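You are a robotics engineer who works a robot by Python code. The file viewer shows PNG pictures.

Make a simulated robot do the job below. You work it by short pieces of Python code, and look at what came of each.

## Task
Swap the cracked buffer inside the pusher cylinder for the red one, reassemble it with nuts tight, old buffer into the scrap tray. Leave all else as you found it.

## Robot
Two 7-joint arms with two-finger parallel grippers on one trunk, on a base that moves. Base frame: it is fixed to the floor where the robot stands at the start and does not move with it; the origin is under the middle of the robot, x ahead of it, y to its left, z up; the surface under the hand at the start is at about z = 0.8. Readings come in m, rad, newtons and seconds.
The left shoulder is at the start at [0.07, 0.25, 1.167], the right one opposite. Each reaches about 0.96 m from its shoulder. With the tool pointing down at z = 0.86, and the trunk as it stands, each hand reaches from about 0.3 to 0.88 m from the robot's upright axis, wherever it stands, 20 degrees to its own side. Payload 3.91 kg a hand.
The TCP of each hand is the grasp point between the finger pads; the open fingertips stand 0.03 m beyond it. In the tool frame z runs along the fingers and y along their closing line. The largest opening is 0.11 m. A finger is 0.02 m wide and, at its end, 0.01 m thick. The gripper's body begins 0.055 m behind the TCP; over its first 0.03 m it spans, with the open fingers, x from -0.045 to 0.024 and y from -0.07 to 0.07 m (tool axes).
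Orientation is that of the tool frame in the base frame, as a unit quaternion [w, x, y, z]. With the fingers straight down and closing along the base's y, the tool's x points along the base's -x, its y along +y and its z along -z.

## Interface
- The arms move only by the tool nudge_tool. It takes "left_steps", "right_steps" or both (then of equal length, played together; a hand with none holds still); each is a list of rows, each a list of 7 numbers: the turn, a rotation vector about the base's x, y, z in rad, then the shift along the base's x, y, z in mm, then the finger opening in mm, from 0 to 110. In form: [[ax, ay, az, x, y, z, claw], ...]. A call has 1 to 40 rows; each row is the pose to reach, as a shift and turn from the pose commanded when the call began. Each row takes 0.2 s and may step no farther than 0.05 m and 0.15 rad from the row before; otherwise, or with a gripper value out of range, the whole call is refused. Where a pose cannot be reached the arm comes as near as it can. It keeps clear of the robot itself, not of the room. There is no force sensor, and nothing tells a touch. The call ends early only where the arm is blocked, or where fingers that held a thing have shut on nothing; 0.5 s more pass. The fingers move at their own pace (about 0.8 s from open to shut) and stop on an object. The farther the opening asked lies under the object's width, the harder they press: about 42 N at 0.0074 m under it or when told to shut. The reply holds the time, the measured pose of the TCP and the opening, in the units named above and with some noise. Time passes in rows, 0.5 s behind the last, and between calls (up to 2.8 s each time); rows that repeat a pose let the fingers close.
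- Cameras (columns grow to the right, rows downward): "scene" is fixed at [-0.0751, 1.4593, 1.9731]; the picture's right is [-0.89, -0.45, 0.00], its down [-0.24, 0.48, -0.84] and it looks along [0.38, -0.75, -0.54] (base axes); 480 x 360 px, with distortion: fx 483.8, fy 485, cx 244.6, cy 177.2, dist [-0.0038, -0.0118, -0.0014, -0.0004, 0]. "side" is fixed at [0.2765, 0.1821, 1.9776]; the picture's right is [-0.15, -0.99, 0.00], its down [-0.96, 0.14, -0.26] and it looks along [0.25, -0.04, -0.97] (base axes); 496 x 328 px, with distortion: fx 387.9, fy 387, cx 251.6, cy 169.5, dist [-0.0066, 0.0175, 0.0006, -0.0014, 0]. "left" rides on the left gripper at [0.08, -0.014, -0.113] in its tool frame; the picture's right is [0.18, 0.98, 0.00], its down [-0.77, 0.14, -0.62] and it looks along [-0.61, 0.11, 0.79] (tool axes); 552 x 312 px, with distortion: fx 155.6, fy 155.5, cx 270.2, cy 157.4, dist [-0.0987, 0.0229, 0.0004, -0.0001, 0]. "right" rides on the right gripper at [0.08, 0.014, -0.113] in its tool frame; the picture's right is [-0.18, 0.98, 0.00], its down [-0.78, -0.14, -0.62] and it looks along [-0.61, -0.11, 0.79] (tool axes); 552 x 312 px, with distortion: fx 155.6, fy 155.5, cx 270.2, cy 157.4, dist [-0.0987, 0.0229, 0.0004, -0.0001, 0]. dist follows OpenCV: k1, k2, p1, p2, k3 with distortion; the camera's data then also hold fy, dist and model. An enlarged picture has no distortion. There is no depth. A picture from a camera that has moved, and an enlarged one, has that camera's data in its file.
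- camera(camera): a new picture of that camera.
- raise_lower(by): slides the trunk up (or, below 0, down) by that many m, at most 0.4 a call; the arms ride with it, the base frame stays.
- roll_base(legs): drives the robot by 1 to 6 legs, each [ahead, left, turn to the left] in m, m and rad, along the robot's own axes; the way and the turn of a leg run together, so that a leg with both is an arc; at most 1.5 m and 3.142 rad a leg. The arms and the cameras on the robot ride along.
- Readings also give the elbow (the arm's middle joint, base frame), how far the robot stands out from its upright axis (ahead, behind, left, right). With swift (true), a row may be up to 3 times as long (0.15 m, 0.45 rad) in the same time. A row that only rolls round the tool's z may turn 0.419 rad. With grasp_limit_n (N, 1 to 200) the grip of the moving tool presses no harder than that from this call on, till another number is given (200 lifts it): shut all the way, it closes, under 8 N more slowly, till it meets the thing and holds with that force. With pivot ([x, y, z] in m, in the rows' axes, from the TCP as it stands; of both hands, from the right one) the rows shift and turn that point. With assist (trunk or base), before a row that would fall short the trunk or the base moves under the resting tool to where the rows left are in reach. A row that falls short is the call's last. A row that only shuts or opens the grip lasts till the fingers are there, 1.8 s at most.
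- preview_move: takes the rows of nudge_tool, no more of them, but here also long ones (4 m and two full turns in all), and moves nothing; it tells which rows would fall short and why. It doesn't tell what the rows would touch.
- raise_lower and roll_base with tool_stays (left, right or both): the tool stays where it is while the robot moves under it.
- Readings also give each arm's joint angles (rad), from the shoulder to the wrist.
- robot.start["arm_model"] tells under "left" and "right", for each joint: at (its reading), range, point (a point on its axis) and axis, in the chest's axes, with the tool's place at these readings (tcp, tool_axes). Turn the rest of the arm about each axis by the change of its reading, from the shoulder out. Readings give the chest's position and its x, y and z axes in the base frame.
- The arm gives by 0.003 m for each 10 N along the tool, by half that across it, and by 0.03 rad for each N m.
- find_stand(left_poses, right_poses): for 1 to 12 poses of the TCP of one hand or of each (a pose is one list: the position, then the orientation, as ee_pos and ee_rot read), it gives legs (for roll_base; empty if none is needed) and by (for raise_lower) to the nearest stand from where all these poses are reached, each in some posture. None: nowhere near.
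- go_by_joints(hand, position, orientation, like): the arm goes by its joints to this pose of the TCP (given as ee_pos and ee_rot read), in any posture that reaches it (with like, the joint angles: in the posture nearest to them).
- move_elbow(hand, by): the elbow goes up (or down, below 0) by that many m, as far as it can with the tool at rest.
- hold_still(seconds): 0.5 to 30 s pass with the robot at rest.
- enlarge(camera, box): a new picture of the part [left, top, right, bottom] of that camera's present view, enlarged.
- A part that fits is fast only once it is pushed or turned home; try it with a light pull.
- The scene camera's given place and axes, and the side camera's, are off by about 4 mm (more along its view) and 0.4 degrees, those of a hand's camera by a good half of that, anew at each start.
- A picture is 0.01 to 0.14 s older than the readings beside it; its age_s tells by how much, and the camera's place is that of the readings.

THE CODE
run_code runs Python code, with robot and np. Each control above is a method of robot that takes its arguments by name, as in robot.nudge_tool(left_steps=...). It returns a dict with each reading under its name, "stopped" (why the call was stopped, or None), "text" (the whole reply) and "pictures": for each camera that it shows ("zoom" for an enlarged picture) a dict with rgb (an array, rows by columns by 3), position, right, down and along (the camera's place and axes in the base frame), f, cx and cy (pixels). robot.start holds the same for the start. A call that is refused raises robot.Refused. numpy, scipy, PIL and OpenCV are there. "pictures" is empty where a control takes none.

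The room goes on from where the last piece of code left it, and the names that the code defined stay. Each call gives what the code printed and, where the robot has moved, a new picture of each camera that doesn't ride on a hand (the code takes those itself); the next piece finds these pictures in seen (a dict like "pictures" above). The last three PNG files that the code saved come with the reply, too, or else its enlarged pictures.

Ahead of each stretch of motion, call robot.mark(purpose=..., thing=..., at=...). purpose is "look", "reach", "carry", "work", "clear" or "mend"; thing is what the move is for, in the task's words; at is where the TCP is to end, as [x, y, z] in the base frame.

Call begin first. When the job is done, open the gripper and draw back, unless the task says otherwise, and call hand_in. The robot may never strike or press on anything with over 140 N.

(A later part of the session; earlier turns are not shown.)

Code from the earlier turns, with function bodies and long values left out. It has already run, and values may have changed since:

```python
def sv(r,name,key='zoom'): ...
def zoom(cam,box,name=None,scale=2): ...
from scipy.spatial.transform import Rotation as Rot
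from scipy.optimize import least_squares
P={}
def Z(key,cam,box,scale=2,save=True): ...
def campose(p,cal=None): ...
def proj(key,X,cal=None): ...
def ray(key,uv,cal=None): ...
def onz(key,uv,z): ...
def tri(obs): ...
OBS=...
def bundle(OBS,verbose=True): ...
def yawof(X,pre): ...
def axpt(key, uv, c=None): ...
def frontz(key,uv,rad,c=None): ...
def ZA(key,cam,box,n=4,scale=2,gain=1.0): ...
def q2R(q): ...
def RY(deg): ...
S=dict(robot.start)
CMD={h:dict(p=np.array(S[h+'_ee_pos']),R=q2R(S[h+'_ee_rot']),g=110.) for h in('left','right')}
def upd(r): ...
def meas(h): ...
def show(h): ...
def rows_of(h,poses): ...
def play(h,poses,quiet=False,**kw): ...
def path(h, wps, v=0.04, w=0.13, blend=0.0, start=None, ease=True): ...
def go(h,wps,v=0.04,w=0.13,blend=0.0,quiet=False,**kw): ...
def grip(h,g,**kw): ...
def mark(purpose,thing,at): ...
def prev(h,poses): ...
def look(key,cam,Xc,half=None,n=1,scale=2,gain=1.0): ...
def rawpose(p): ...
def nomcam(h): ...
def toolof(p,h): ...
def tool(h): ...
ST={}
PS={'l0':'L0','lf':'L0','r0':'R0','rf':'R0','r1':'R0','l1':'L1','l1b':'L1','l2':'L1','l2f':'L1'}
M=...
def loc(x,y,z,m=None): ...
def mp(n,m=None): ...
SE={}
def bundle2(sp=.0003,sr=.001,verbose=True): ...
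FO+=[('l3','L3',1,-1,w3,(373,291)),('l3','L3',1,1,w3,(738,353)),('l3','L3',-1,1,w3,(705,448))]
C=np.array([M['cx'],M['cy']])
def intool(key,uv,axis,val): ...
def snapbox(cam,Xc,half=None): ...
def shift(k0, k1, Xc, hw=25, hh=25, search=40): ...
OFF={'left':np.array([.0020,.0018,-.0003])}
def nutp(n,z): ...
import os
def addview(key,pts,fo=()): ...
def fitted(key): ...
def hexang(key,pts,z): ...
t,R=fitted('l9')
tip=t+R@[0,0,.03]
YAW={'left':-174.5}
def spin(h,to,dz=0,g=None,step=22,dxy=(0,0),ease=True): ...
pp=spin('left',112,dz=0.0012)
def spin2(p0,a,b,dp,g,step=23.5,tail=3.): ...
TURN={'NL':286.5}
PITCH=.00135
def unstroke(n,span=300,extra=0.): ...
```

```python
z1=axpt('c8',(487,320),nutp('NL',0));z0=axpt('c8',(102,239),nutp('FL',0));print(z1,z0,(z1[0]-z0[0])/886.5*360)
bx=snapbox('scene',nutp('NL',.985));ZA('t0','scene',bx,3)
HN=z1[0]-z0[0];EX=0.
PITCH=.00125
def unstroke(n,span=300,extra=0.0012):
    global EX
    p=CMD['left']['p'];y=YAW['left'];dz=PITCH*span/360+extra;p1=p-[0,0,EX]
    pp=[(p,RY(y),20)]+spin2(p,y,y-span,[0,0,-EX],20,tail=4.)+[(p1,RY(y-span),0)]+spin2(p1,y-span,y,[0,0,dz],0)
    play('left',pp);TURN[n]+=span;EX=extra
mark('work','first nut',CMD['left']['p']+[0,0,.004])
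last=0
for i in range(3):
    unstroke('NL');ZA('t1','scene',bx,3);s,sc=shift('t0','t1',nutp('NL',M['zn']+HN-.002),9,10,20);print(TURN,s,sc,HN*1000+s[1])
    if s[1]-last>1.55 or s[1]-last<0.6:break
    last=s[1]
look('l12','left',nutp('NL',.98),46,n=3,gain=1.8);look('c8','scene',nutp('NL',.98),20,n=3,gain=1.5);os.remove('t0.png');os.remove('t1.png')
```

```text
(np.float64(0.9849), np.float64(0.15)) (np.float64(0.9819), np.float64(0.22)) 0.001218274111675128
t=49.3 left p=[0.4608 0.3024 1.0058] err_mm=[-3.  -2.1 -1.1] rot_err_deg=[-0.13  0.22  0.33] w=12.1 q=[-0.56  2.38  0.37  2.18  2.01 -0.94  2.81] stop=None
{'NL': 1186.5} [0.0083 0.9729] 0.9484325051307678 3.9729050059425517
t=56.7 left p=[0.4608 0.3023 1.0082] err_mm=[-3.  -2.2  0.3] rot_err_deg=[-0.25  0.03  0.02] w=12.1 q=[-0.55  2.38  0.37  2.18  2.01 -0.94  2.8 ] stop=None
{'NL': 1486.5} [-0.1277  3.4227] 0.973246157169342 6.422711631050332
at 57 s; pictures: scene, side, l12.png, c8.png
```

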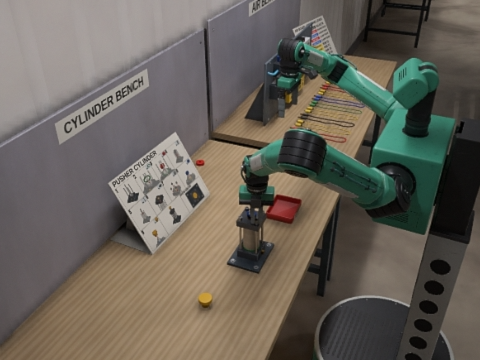

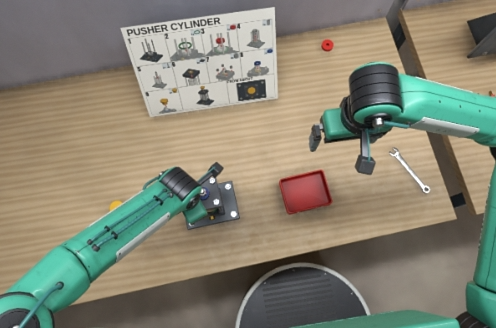

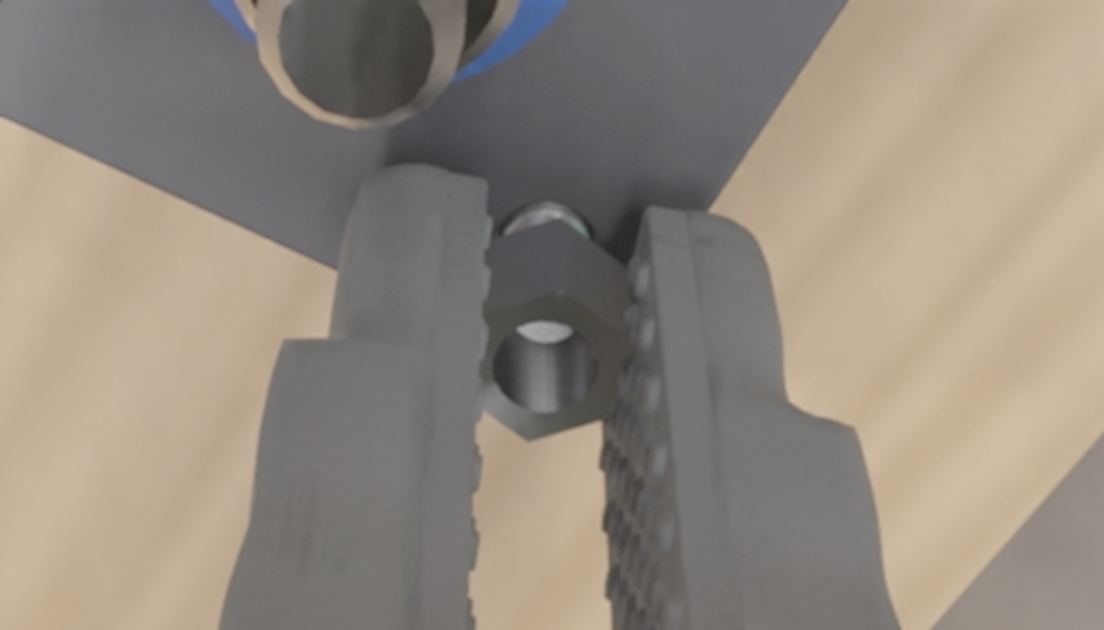

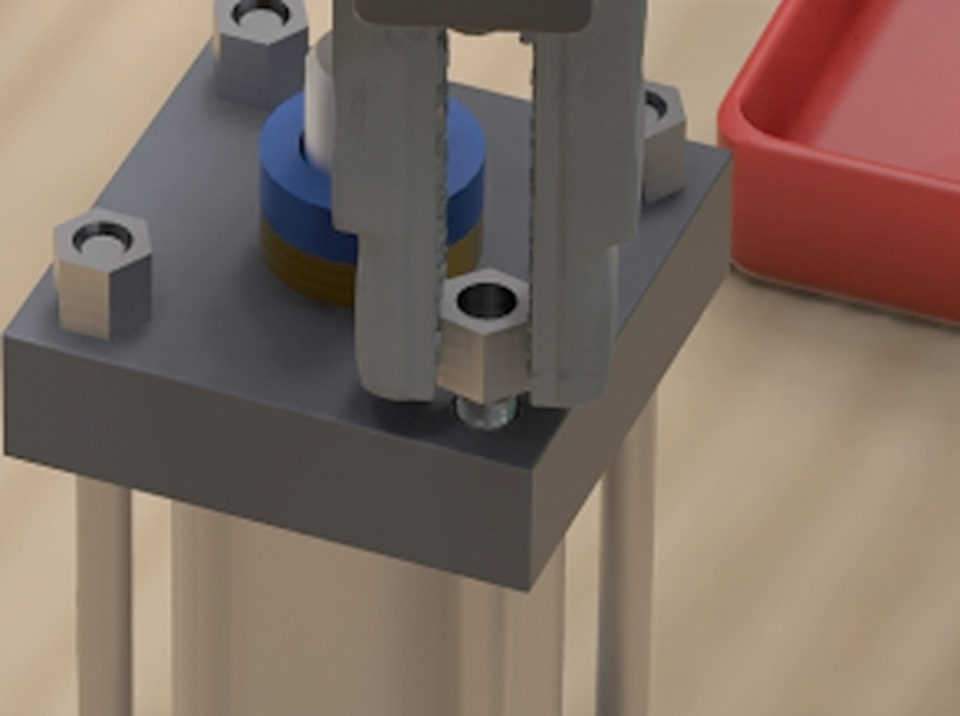

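```python
FREE={'NL':(CMD['left']['p'].copy(),YAW['left'])};print(FREE)
OFF['left']=np.array([.0027,.0024,0])
SLOT={'NL':[0.44,0.47],'FR':[0.485,0.47],'FL':[0.53,0.47],'NR':[0.575,0.47]};SLOTP={}
def park(n,zs=0.8318):
    p=CMD['left']['p'];s=np.array([*SLOT[n],zs]);y=YAW['left']
    mark('carry','nut',s)
    hi=1.075 if n[1]=='R' else 1.05
    pp=path('left',[(p+[0,0,0.012],None,0)],v=0.008,ease=False)
    pp+=path('left',[([p[0],p[1],hi],RY(y-10),0),([(p[0]+s[0])/2,0.39,hi-0.005],RY(70),0),([s[0],s[1],0.99],RY(35),0),(s+[0,0,0.03],RY(0),0)],blend=1.0,w=0.145,start=pp[-1],ease=False)
    pp+=[(s+[0,0,d],RY(0),0) for d in(.014,.005,.001,0)]
    play('left',pp);SLOTP[n]=s;YAW['left']=0
def overnut(n,yaw=-176,z=1.020):
    s=CMD['left']['p'];tgt=nutp(n,z)+OFF['left']
    mark('clear','nut',s+[0,0,0.03]);grip('left',22,quiet=True)
    mark('reach','nut',tgt)
    go('left',[(s+[0,0,0.03],None,22),([s[0],s[1]-0.02,1.02],RY(yaw*.45),22),([(s[0]+tgt[0])/2,0.38,1.075],RY(yaw*.7),22),([*tgt[:2],1.07],RY(yaw),19),(tgt,None,19)],blend=1.0,w=0.145);YAW['left']=yaw
park('NL');look('l13','left',SLOTP['NL']-[0,0,.025],46,n=2,gain=1.5)
overnut('FR')
look('c8','scene',SLOTP['NL']-[0,0,.025]);look('l14','left',loc(0.01,-0.005,0.97),90,gain=1.4)
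```

```text
{'NL': (array([0.4638, 0.3045, 1.0079]), 112)}
t=60.9 left p=[0.4382 0.4679 0.8313] err_mm=[-1.8 -2.1 -0.5] rot_err_deg=[0.23 0.11 0.  ] w=12.1 q=[-0.82  1.92  0.24  2.01  1.53 -0.92  0.64] stop=None
t=67.0 left p=[0.5229 0.249  1.0209] err_mm=[-2.7 -1.6  0.9] rot_err_deg=[-0.12  0.23  0.01] w=19.1 q=[-0.85  2.38  0.76  2.    1.96 -1.15 -2.13] stop=None
at 67 s; pictures: scene, side, l13.png, c8.png, l14.png
```

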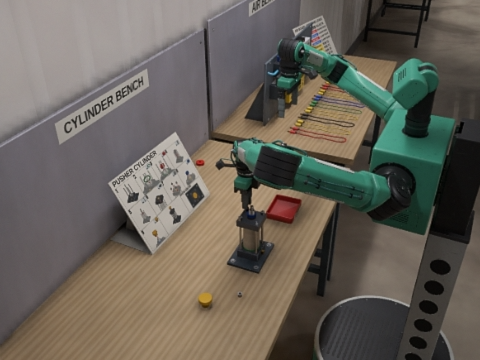

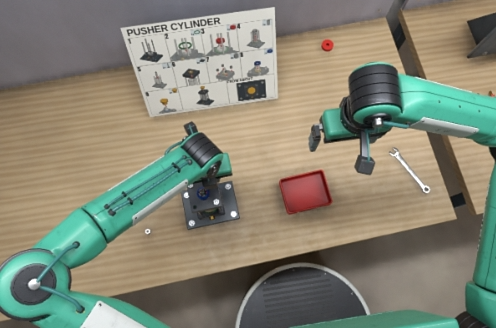

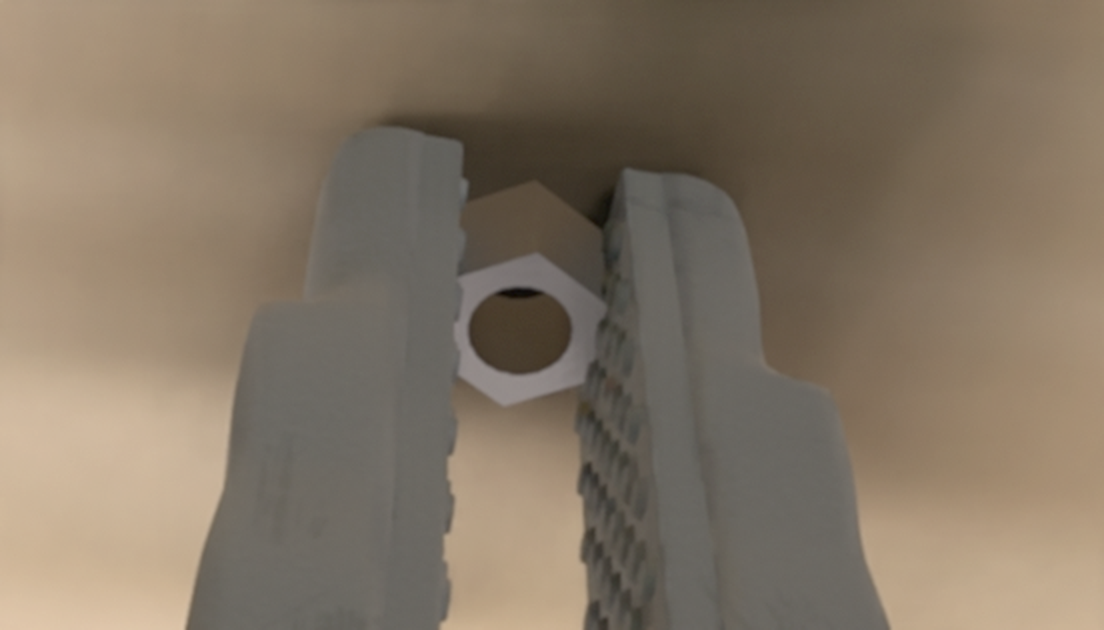

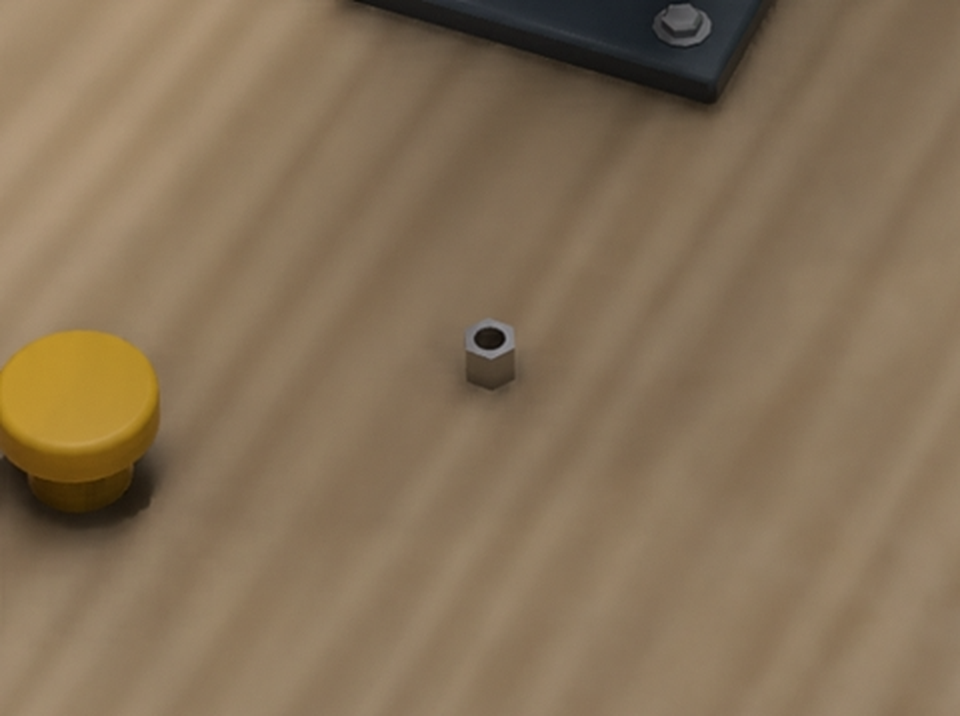

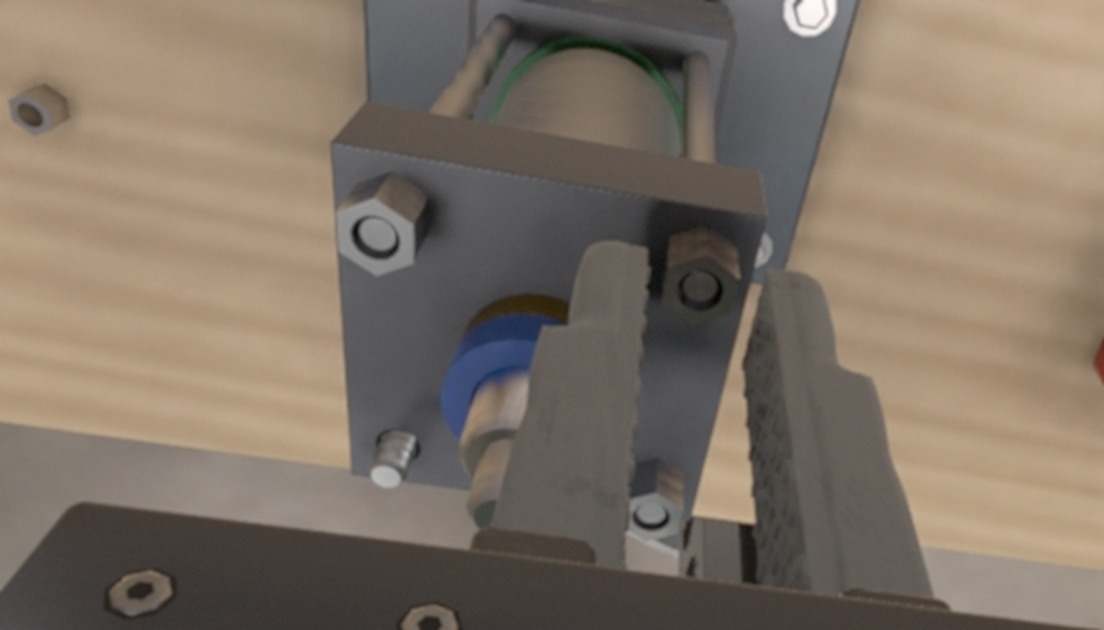

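```python
M['zt']=0.9803
def pnp(key,pts,sp=.0015,sr=.0013,verbose=True):
    h=P[key]['cam'];t,R=toolof(P[key],h);pts=[(mp(n) if isinstance(n,str) else np.array(n),uv) for n,uv in(pts.items() if isinstance(pts,dict) else pts)]
    def res(x):return np.r_[x[:3]/sr,x[3:]/sp,np.concatenate([proj(key,Xw-x[3:]-np.cross(x[:3],Xw-t))-uv for Xw,uv in pts])]
    s=least_squares(res,np.zeros(6),x_scale=1e-3);T=t+s.x[3:];RR=Rot.from_rotvec(s.x[:3]).as_matrix()@R
    P[key]['fit']=(T,RR)
    if verbose:print('pnp res',np.round(s.fun[6:],1),'tcp',T,'tcp-cmd',np.round((T-CMD[h]['p'])*1000,2),'tip',T+RR@[0,0,.03])
    return T,RR
pts=dict(nFL=(374,237),nFR=(700,290),nNR=(651,516),tNL=(386,476),cFL=(332,143),cFR=(767,215),cNL=(352,474),bFR=(810,12))
addview('l14',pts,[(1,-1,(648,250)),(1,1,(767,270))]);bundle2(sp=.0008,sr=.0012,verbose=False);print(M['zt'],M['cx'],M['cy'])
T,R=pnp('l14',pts);e=T+R@[0,0,.03]-nutp('FR',0);print(e)
def unscrew(n,e,yend=106):
    global EX
    p=CMD['left']['p']-[e[0],e[1],0];tgt=np.array([p[0],p[1],1.0012]);y=YAW['left']
    mark('reach','nut',tgt)
    play('left',path('left',[(tgt+[0,0,0.012],None,20),(tgt,None,20)],v=0.010)+[(tgt,RY(y),20)])
    grip('left',0)
    look('l15','left',nutp(n,.98),46,n=2,gain=1.8)
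    assert 0.0115<S['left_gripper_width']<0.0128
    mark('work','nut',tgt+[0,0,.0064])
    pp=[(tgt,RY(y+a),0) for a in(3,8,15,24)];pp+=spin2(tgt,y+24,yend,[0,0,PITCH*(yend-y)/360],0)
    play('left',pp);YAW['left']=yend;TURN[n]=yend-y;EX=0
    for i in range(4):
        assert 0.0115<S['left_gripper_width']<0.0128
        unstroke(n,extra=0.0014 if i==3 else 0)
    print(TURN)
    look('l12','left',nutp(n,.98),46,n=3,gain=1.8);look('c8','scene',nutp(n,.98),20,n=3,gain=1.5)
unscrew('FR',e*0.8)
```

```text
0.9800181336166114 0.49200701088843013 0.2751420547632218
pnp res [ 1.5  0.5  0.  -0.5  0.4  0.2  0.4  0.1 -1.4 -1.1 -0.7  1.3  0.2  0.1 -0.7 -0.9] tcp [0.5236 0.249  1.0191] tcp-cmd [-1.98 -1.6  -0.94] tip [0.5235 0.2489 0.9891]
[0.0006 0.0007 0.9891]
t=68.1 left p=[0.5232 0.2486 1.0013] err_mm=[-1.9 -1.4  0.1] rot_err_deg=[-0.12  0.23  0.01] w=19.1 q=[-0.88  2.39  0.75  2.    1.93 -1.12 -2.11] stop=None
t=68.7 left p=[0.5232 0.2484 1.0014] err_mm=[-1.9 -1.6  0.2] rot_err_deg=[-0.24  0.22  0.01] w=12.0 q=[-0.88  2.39  0.75  2.    1.93 -1.12 -2.11] stop=None
t=72.5 left p=[0.5234 0.2491 1.0024] err_mm=[-1.7 -0.9  0.2] rot_err_deg=[-0.02  0.16  0.26] w=12.0 q=[-0.79  2.47  0.62  2.    2.01 -1.02  2.76] stop=None
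t=80.1 left p=[0.523  0.2489 1.0038] err_mm=[-2.1 -1.1  0.6] rot_err_deg=[-0.09  0.07  0.01] w=12.0 q=[-0.78  2.47  0.62  2.    2.02 -1.02  2.76] stop=None
t=87.8 left p=[0.5227 0.2492 1.0043] err_mm=[-2.4 -0.8  0. ] rot_err_deg=[-0.   -0.    0.17] w=12.0 q=[-0.78  2.48  0.61  2.    2.02 -1.01  2.76] stop=None
t=95.4 left p=[0.5231 0.2491 1.0052] err_mm=[-2.  -0.9 -0.1] rot_err_deg=[-0.02  0.16  0.1 ] w=12.0 q=[-0.81  2.44  0.66  2.    1.99 -1.06  2.78] stop=None
t=103.1 left p=[0.5222 0.2498 1.008 ] err_mm=[-2.9 -0.2  0.3] rot_err_deg=[0.07 0.09 0.01] w=12.0 q=[-0.8   2.44  0.67  2.    1.99 -1.06  2.78] stop=None
{'NL': 1486.5, 'FR': 1482}
at 103 s; pictures: scene, side, l15.png, l12.png, c8.png
```

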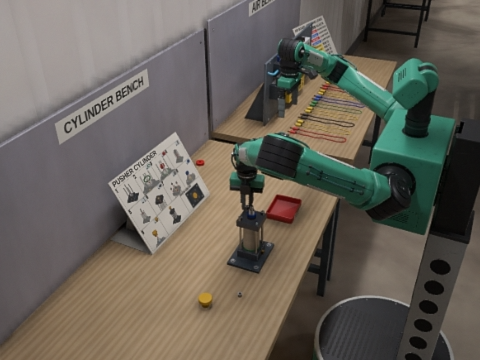

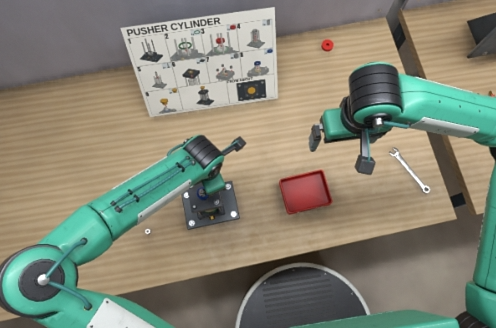

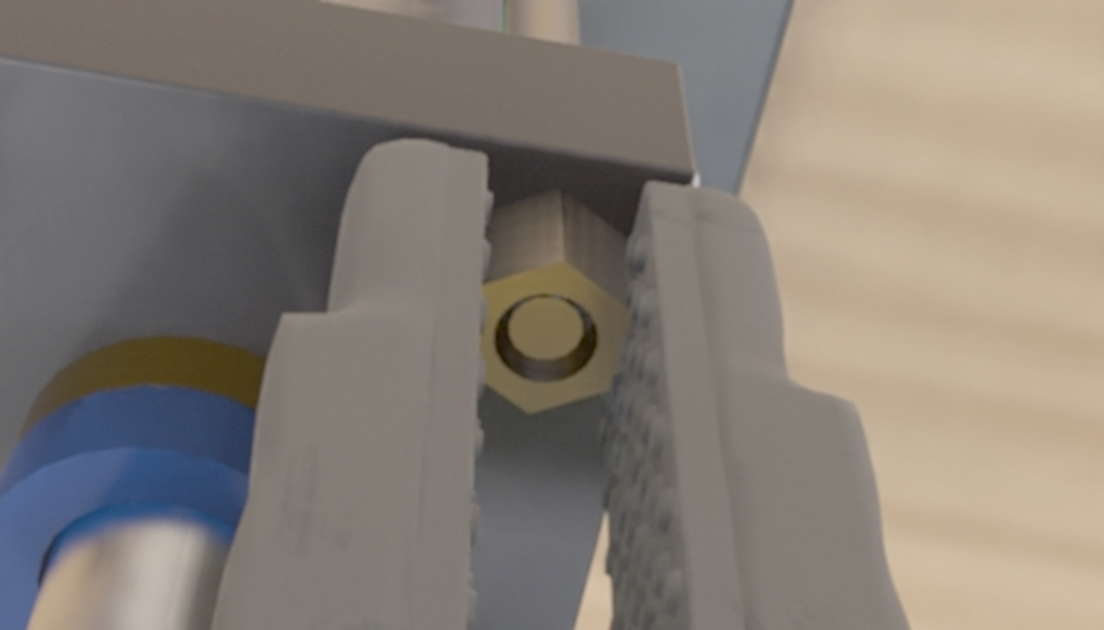

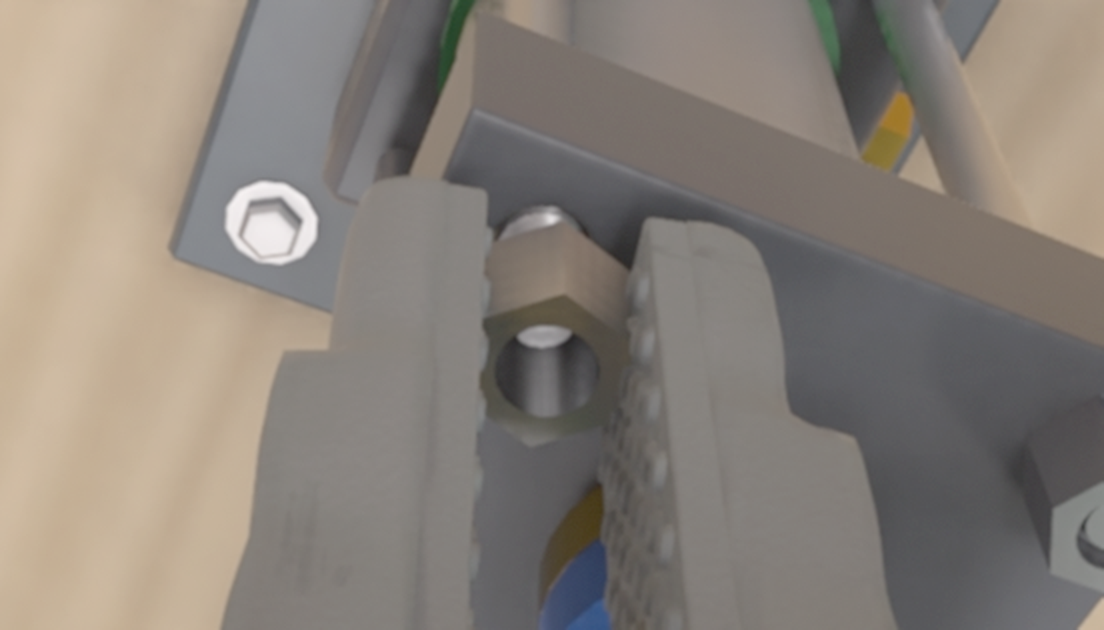

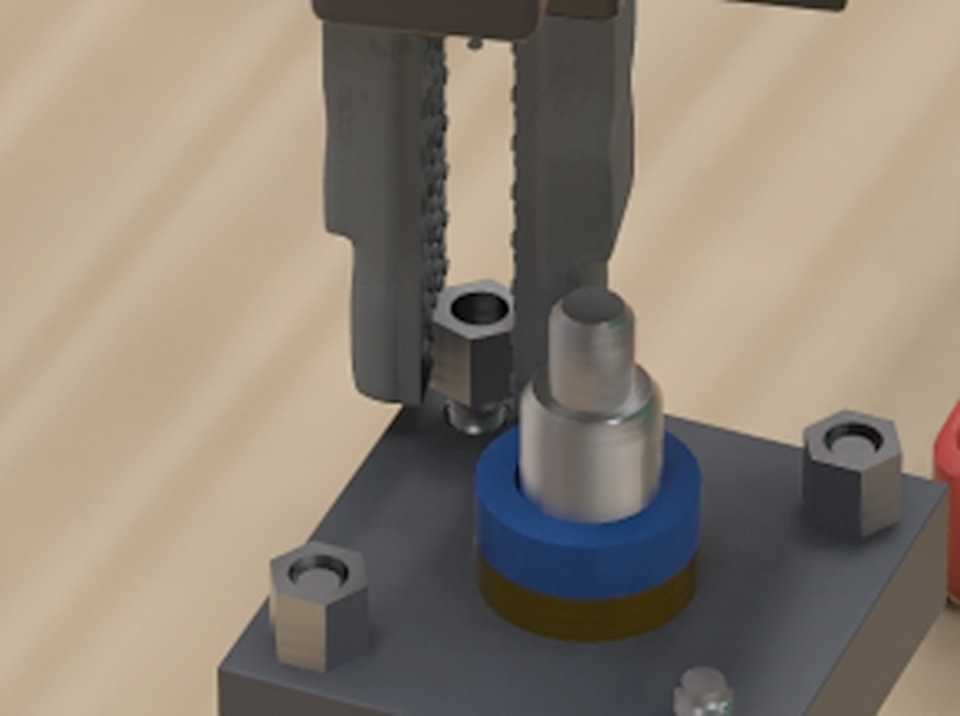

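```python
z1=axpt('c8',(480,307),nutp('FR',0));z0=axpt('c8',(319,572),nutp('FL',0));print(z1,z0,axpt('c8',(853,440),nutp('NR',0)))
assert z1[0]-z0[0]>0.0058
FREE['FR']=(CMD['left']['p'].copy(),YAW['left'])
park('FR');look('l13','left',SLOTP['FR']-[0,0,.025],46,n=2,gain=1.5)
OFF['left']=np.array([.0023,.0019,0])
overnut('FL')
look('c8','scene',SLOTP['FR']-[0,0,.025]);look('l14','left',loc(0.01,0.005,0.97),90,gain=1.4)
```

```text
(np.float64(0.9889), np.float64(0.26)) (np.float64(0.9819), np.float64(0.1)) (np.float64(0.9818), np.float64(0.1))
t=107.6 left p=[0.4823 0.4696 0.8323] err_mm=[-2.7 -0.4  0.5] rot_err_deg=[ 0.23 -0.11  0.23] w=12.0 q=[-0.97  2.    0.39  1.89  1.62 -0.91  0.59] stop=None
t=113.6 left p=[0.5189 0.3084 1.0195] err_mm=[-2.3  0.5 -0.5] rot_err_deg=[ 0.21  0.47 -0.1 ] w=19.2 q=[-0.86  2.22  0.79  2.    1.88 -1.26 -2.22] stop=None
at 114 s; pictures: scene, side, l13.png, c8.png, l14.png
```

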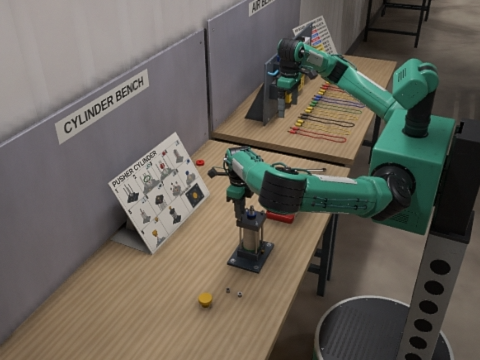

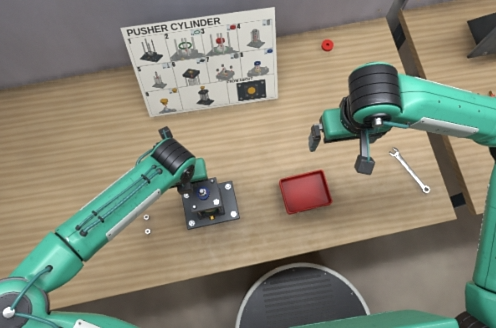

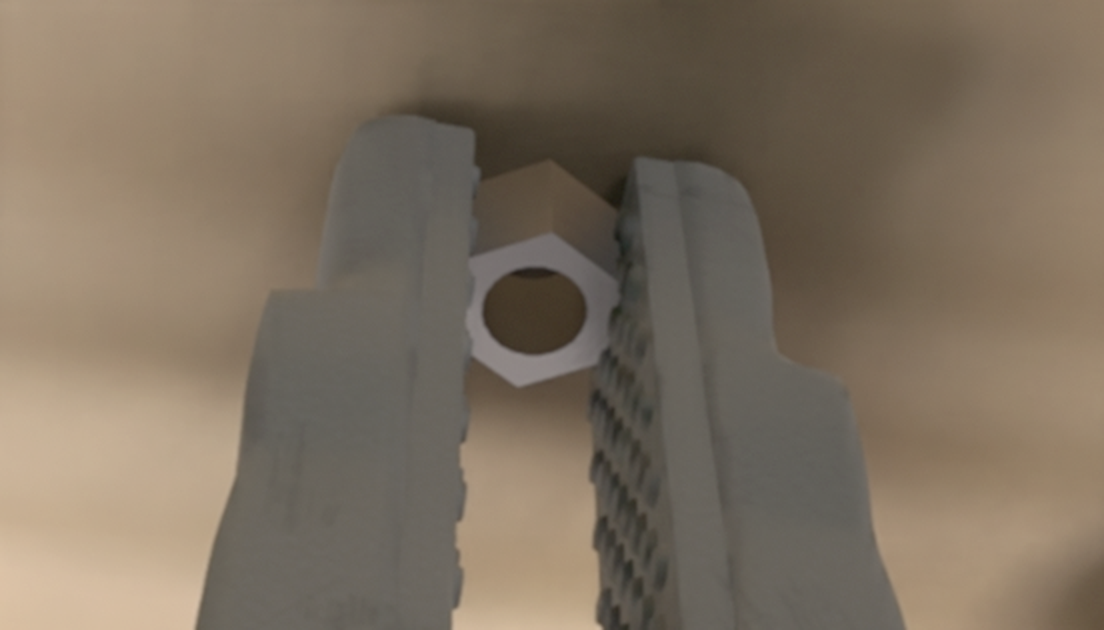

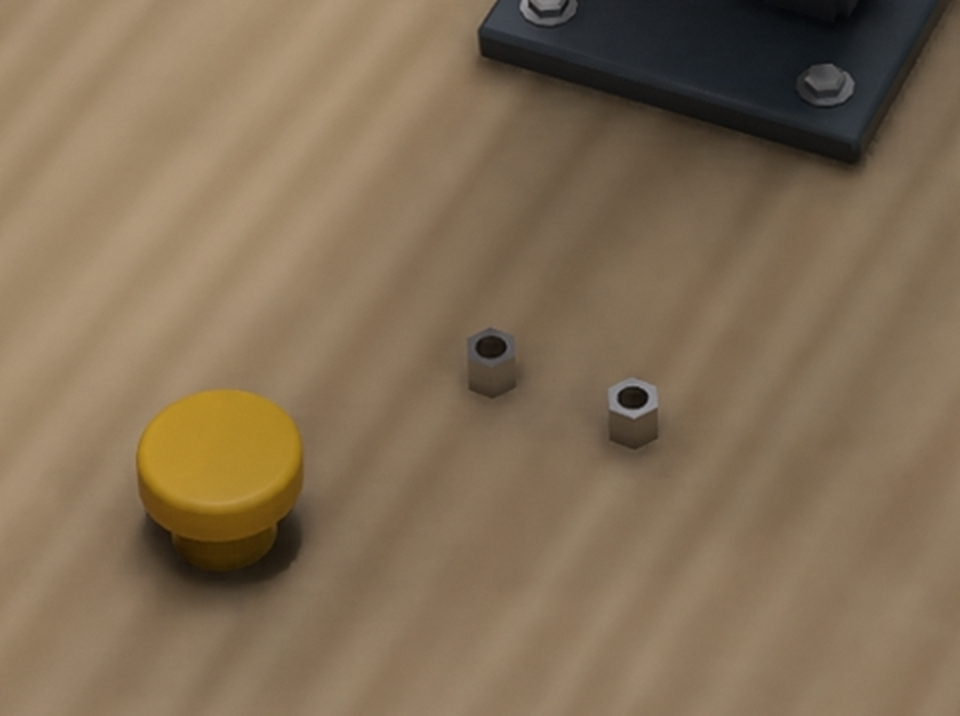

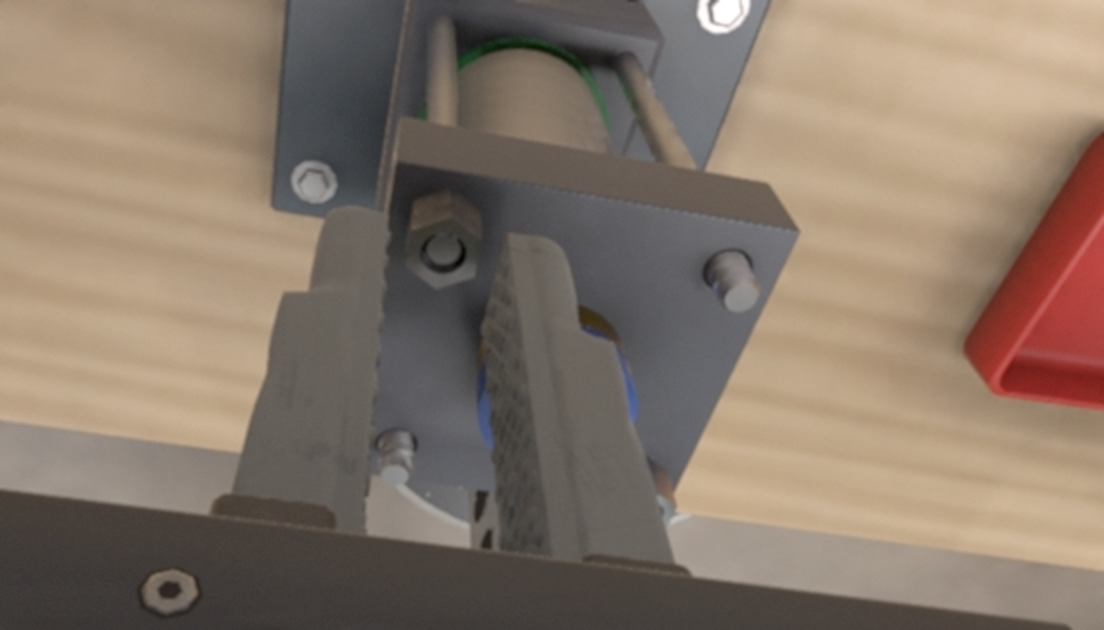

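```python
# the earlier 'l14' view was overwritten: take it out of the fit data
for n in OBS:OBS[n]=[o for o in OBS[n] if o[0]!='l14']
FO[:]=[f for f in FO if f[0]!='l14'];ST.pop('L14');SE.pop('L14');PS.pop('l14')
P['l16']=P['l14']
pts=dict(nFL=(443,252),tFR=(740,297),tNL=(394,473),cFL=(397,162),cFR=(800,231),bFR=(723,11),bNL=(314,183))
addview('l16',pts,[(1,-1,(388,212)),(1,1,(508,234))]);bundle2(sp=.0008,sr=.0012,verbose=False);print(M['zt'],M['cx'],M['cy'])
T,R=pnp('l16',pts);e=T+R@[0,0,.03]-nutp('FL',0);print(e)
unscrew('FL',e*0.8,110)
```

```text
0.9799659616320753 0.4919574514356076 0.27515736674181335
pnp res [ 0.5  0.9 -0.3 -0.   0.8  0.1  0.2 -0.9 -1.1 -0.2  1.3 -1.3 -1.4  1.6] tcp [0.52   0.3073 1.0204] tcp-cmd [-1.26 -0.63  0.36] tip [0.5198 0.3074 0.9904]
[0.0009 0.0013 0.9904]
t=114.7 left p=[0.5169 0.3051 1.0018] err_mm=[-3.6 -1.7  0.6] rot_err_deg=[ 0.22  0.35 -0.1 ] w=19.2 q=[-0.88  2.22  0.77  2.01  1.85 -1.22 -2.2 ] stop=None
t=115.3 left p=[0.5172 0.3068 1.0018] err_mm=[-3.3 -0.   0.6] rot_err_deg=[ 0.1   0.46 -0.1 ] w=11.9 q=[-0.88  2.22  0.77  2.    1.86 -1.22 -2.2 ] stop=None
t=119.1 left p=[0.5185 0.3082 1.002 ] err_mm=[-2.   1.4 -0.2] rot_err_deg=[ 0.35 -0.1   0.36] w=11.9 q=[-0.69  2.4   0.47  2.01  2.02 -1.    2.71] stop=None
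t=126.8 left p=[0.5185 0.306  1.0028] err_mm=[-2.  -0.8 -0.4] rot_err_deg=[ 0.25 -0.04 -0.21] w=11.9 q=[-0.68  2.41  0.46  2.01  2.04 -0.99  2.69] stop=None
t=134.4 left p=[0.5186 0.3073 1.0046] err_mm=[-1.9  0.5  0.3] rot_err_deg=[ 0.35 -0.1   0.36] w=11.9 q=[-0.68  2.42  0.45  2.01  2.04 -0.99  2.7 ] stop=None
t=142.0 left p=[0.5182 0.307  1.0046] err_mm=[-2.3  0.2 -0.7] rot_err_deg=[ 0.19 -0.13  0.27] w=11.9 q=[-0.71  2.37  0.51  2.01  2.   -1.03  2.72] stop=None
t=149.6 left p=[0.5193 0.3077 1.0066] err_mm=[-1.2  0.9 -1.2] rot_err_deg=[-0.03  0.16  0.46] w=11.9 q=[-0.7   2.38  0.5   2.    2.01 -1.03  2.71] stop=None
{'NL': 1486.5, 'FR': 1482, 'FL': 1486}
at 150 s; pictures: scene, side, l15.png, l12.png, c8.png
```

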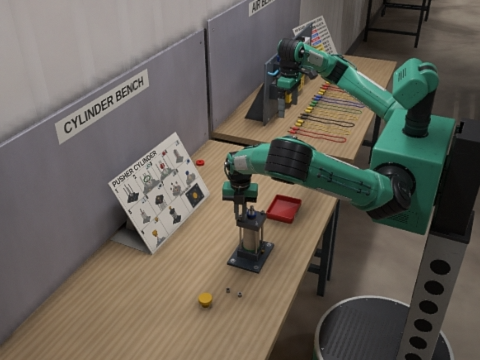

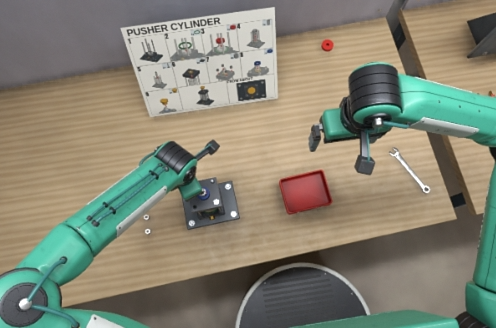

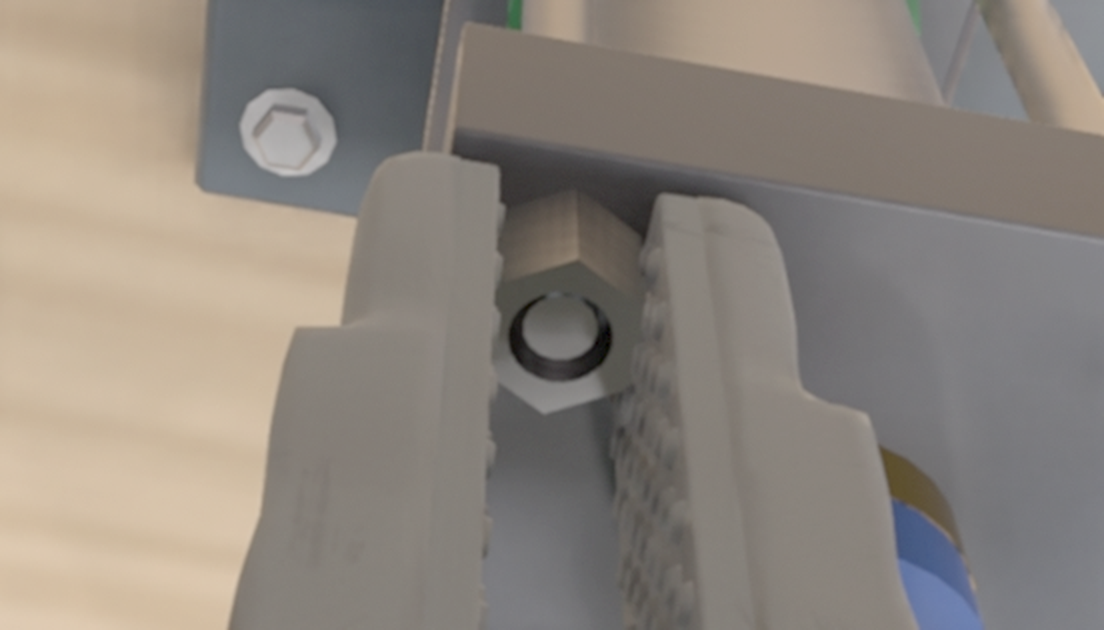

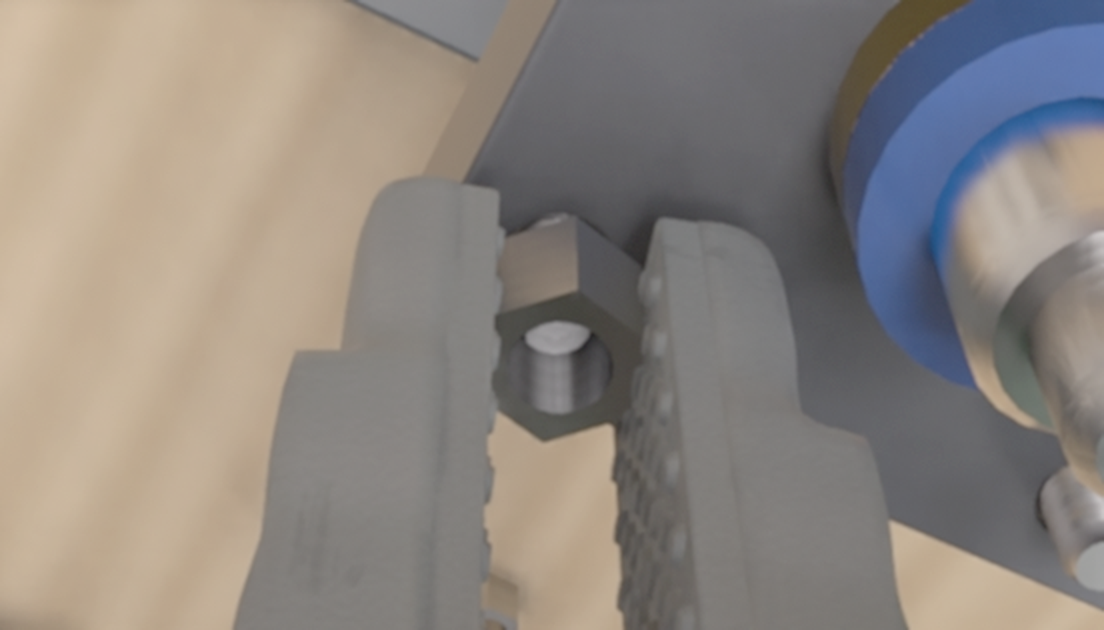

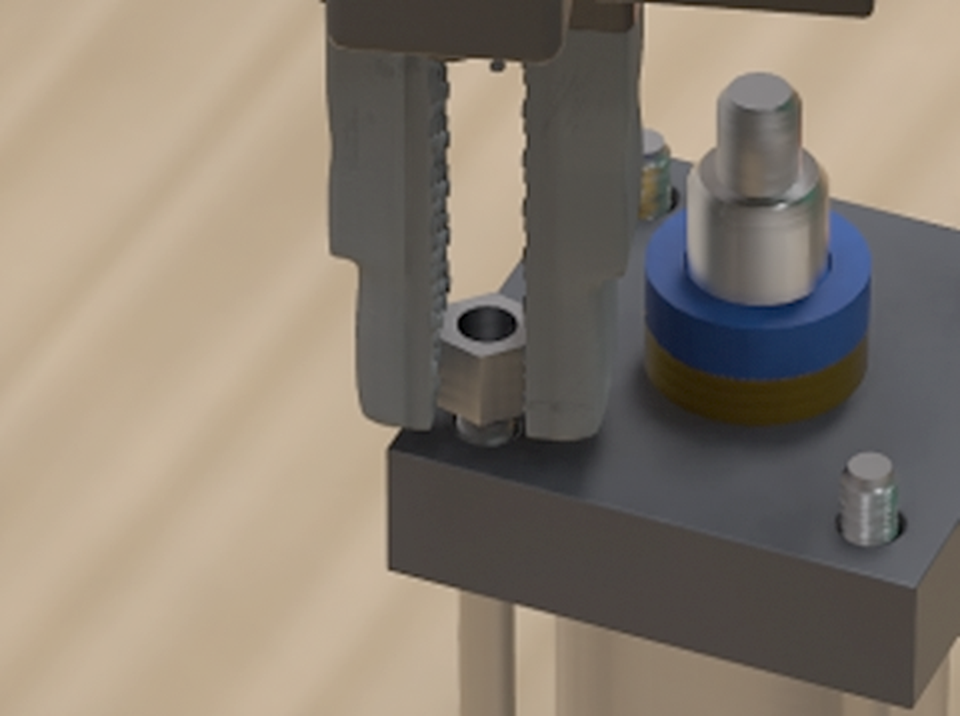

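```python
print(axpt('c8',(487,323),nutp('FL',0)),axpt('c8',(870,467),nutp('NL',0)),tool('left')[0])
```

```text
(np.float64(0.9879), np.float64(0.1)) (np.float64(0.9799), np.float64(0.09)) [0.5181 0.3059 1.0065]
at 150 s; pictures: none, as the robot has not moved
```

```python
def trylift(n):
    FREE[n]=(CMD['left']['p'].copy(),YAW['left'])
    bx=snapbox('scene',nutp(n,.985));ZA('t0','scene',bx,3)
    mark('carry','nut',[*SLOT[n],.8318])
    play('left',[(CMD['left']['p']+[0,0,.003],CMD['left']['R'],0)])
    ZA('t1','scene',bx,3);s,sc=shift('t0','t1',nutp(n,.987),8,8,15);print(s,sc);os.remove('t0.png');os.remove('t1.png');return s[1]>2.0
if trylift('FL'):
    park('FL');look('l13','left',SLOTP['FL']-[0,0,.025],46,n=2,gain=1.5)
    OFF['left']=np.array([.0027,.0022,0])
    overnut('NR')
    look('c8','scene',SLOTP['FR']-[0,0,.025]);look('l17','left',loc(0.0,-0.01,0.97),90,gain=1.4)
```

```text
t=150.1 left p=[0.518  0.3064 1.0107] err_mm=[-2.5 -0.4 -0.1] rot_err_deg=[-0.03  0.16  0.36] w=11.9 q=[-0.69  2.38  0.5   2.    2.02 -1.04  2.71] stop=None
[0.4114 3.0259] 0.9622983336448669
t=154.3 left p=[0.5262 0.4682 0.8325] err_mm=[-3.8 -1.8  0.7] rot_err_deg=[-0.11  0.   -0.11] w=11.9 q=[-1.03  2.13  0.41  1.76  1.77 -0.85  0.5 ] stop=None
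t=160.4 left p=[0.4657 0.2434 1.0203] err_mm=[-2.  -3.1  0.3] rot_err_deg=[0.11 0.23 0.01] w=18.8 q=[-0.84  2.29  0.83  2.17  1.88 -1.2  -1.98] stop=None
at 160 s; pictures: scene, side, l13.png, c8.png, l17.png
```

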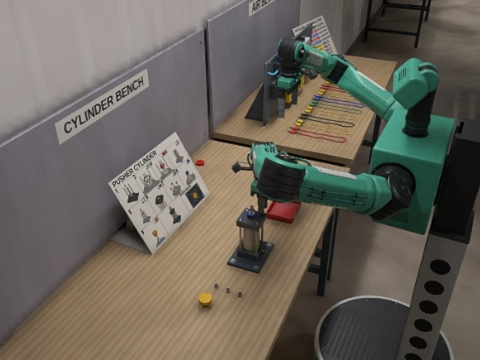

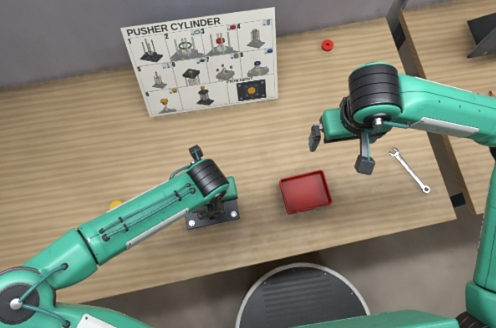

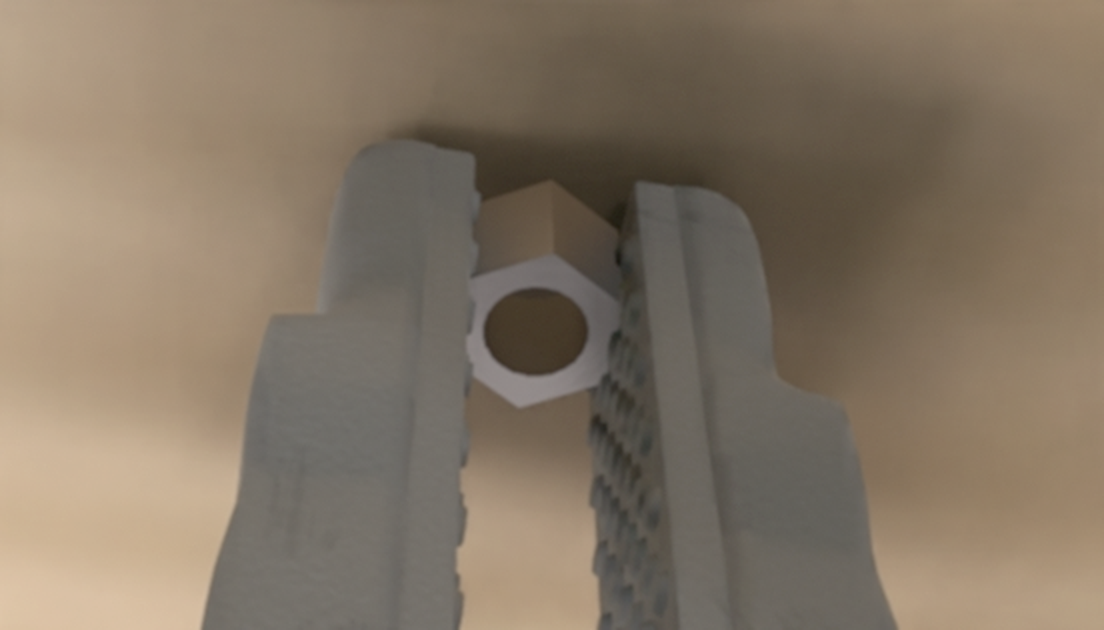

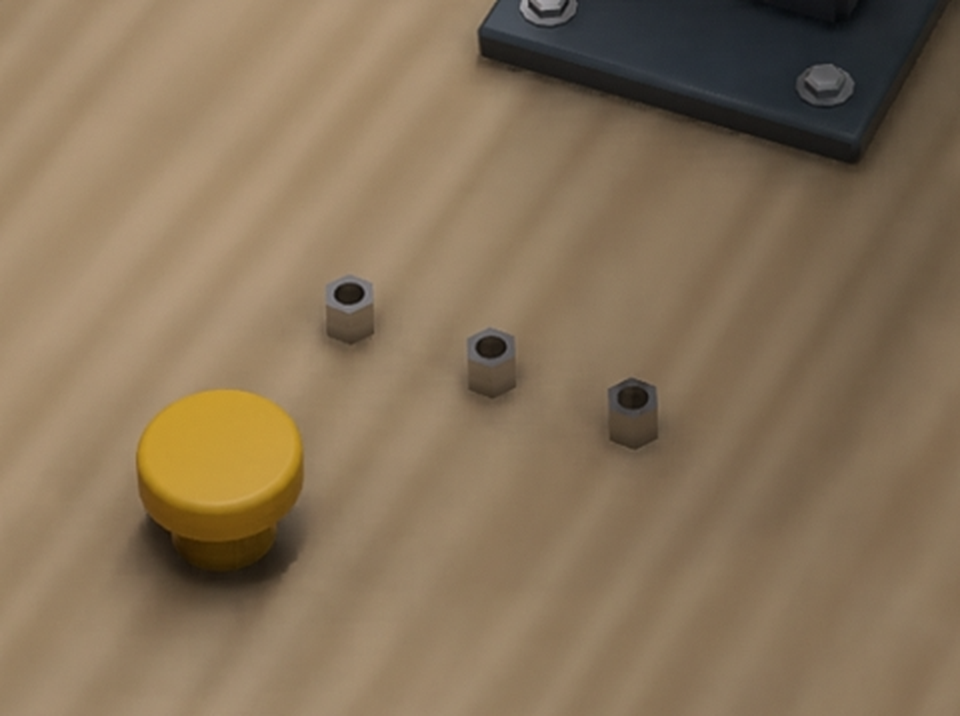

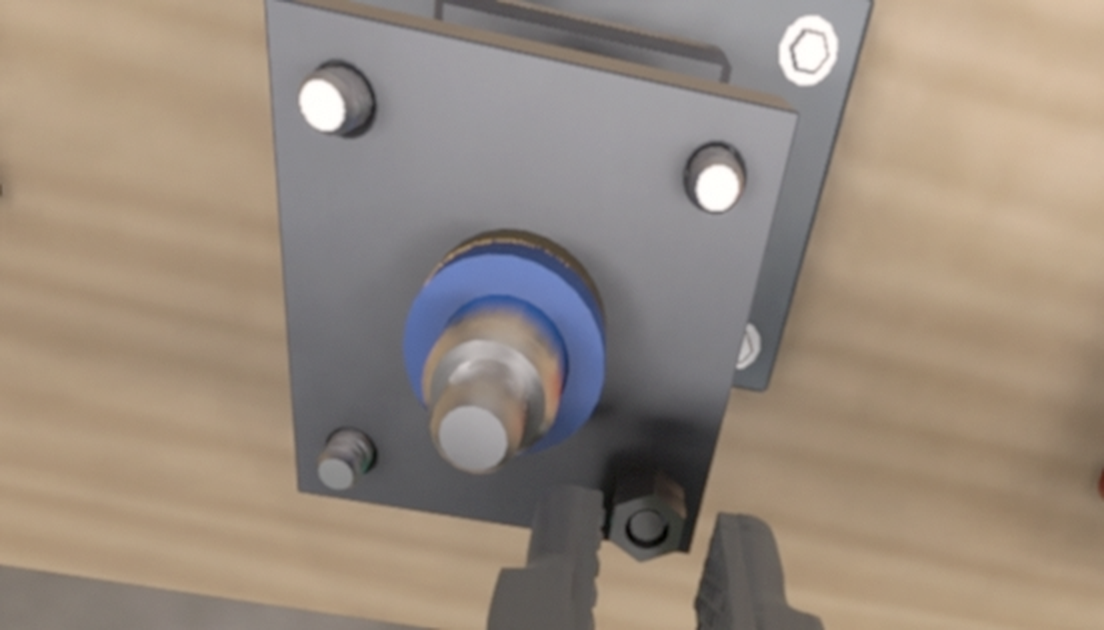

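```python
pts=dict(nNR=(647,528),tFR=(717,189),tNL=(336,473),tFL=(322,105),cFR=(798,112),cNL=(298,490),cNR=(689,553),bFR=(810,51))
addview('l17',pts,[(1,-1,(602,491)),(1,1,(719,513))]);bundle2(sp=.0008,sr=.0012,verbose=False);print(M['zt'],M['cx'],M['cy'])
T,R=pnp('l17',pts);e=T+R@[0,0,.03]-nutp('NR',0);print(e)
print('stub',tri([('l17',(472,438)),('l8',(656,467)),('s3',(397,196)),('c6',(489,429))]))
print('hole dia',np.linalg.norm(onz('l17',(683,176),M['zc'])-onz('l17',(747,176),M['zc'])))
unscrew('NR',e*0.8,104)
```

```text
0.9801405069651403 0.4920354022125098 0.2750190388955919
pnp res [ 0.2  0.6  0.5 -1.3  0.1  0.4  0.4  0.8 -0.3 -0.4 -0.4 -0.1 -0.5 -0.2 -0.5  0.5] tcp [0.466  0.2436 1.0198] tcp-cmd [-1.77 -2.85 -0.15] tip [0.4658 0.2437 0.9898]
[ 0.0007 -0.0004  0.9898]
stub (array([0.4919, 0.2746, 1.0163]), array([0.4601, 0.3995, 0.5879, 0.1513]))
hole dia 0.010247840934956022
t=161.5 left p=[0.4644 0.2462 1.0013] err_mm=[-2.7 -0.6  0.1] rot_err_deg=[0.11 0.23 0.01] w=18.8 q=[-0.87  2.29  0.8   2.18  1.83 -1.17 -1.97] stop=None
t=162.2 left p=[0.4649 0.2457 1.0015] err_mm=[-2.2 -1.1  0.3] rot_err_deg=[-0.01  0.34  0.01] w=12.0 q=[-0.87  2.29  0.8   2.18  1.84 -1.17 -1.97] stop=None
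t=166.1 left p=[0.465  0.246  1.0025] err_mm=[-2.1 -0.8  0.3] rot_err_deg=[-0.   -0.    0.22] w=12.0 q=[-0.7   2.44  0.57  2.18  1.97 -0.97  2.85] stop=None
t=173.7 left p=[0.4646 0.2453 1.0037] err_mm=[-2.5 -1.5  0.5] rot_err_deg=[-0.   -0.    0.22] w=12.0 q=[-0.72  2.42  0.6   2.18  1.95 -1.    2.86] stop=None
t=181.3 left p=[0.464  0.2442 1.0041] err_mm=[-3.1 -2.6 -0.2] rot_err_deg=[-0.16 -0.02  0.22] w=12.0 q=[-0.73  2.4   0.62  2.18  1.94 -1.02  2.87] stop=None
t=188.9 left p=[0.4646 0.2447 1.0054] err_mm=[-2.5 -2.1  0.1] rot_err_deg=[-0.09  0.07  0.22] w=12.0 q=[-0.72  2.41  0.61  2.18  1.95 -1.01  2.86] stop=None
t=196.3 left p=[0.4643 0.2449 1.0077] err_mm=[-2.8 -1.9 -0. ] rot_err_deg=[0.05 0.25 0.22] w=12.0 q=[-0.71  2.41  0.61  2.18  1.96 -1.02  2.85] stop=None
{'NL': 1486.5, 'FR': 1482, 'FL': 1486, 'NR': 1480}
at 196 s; pictures: scene, side, l15.png, l12.png, c8.png
```

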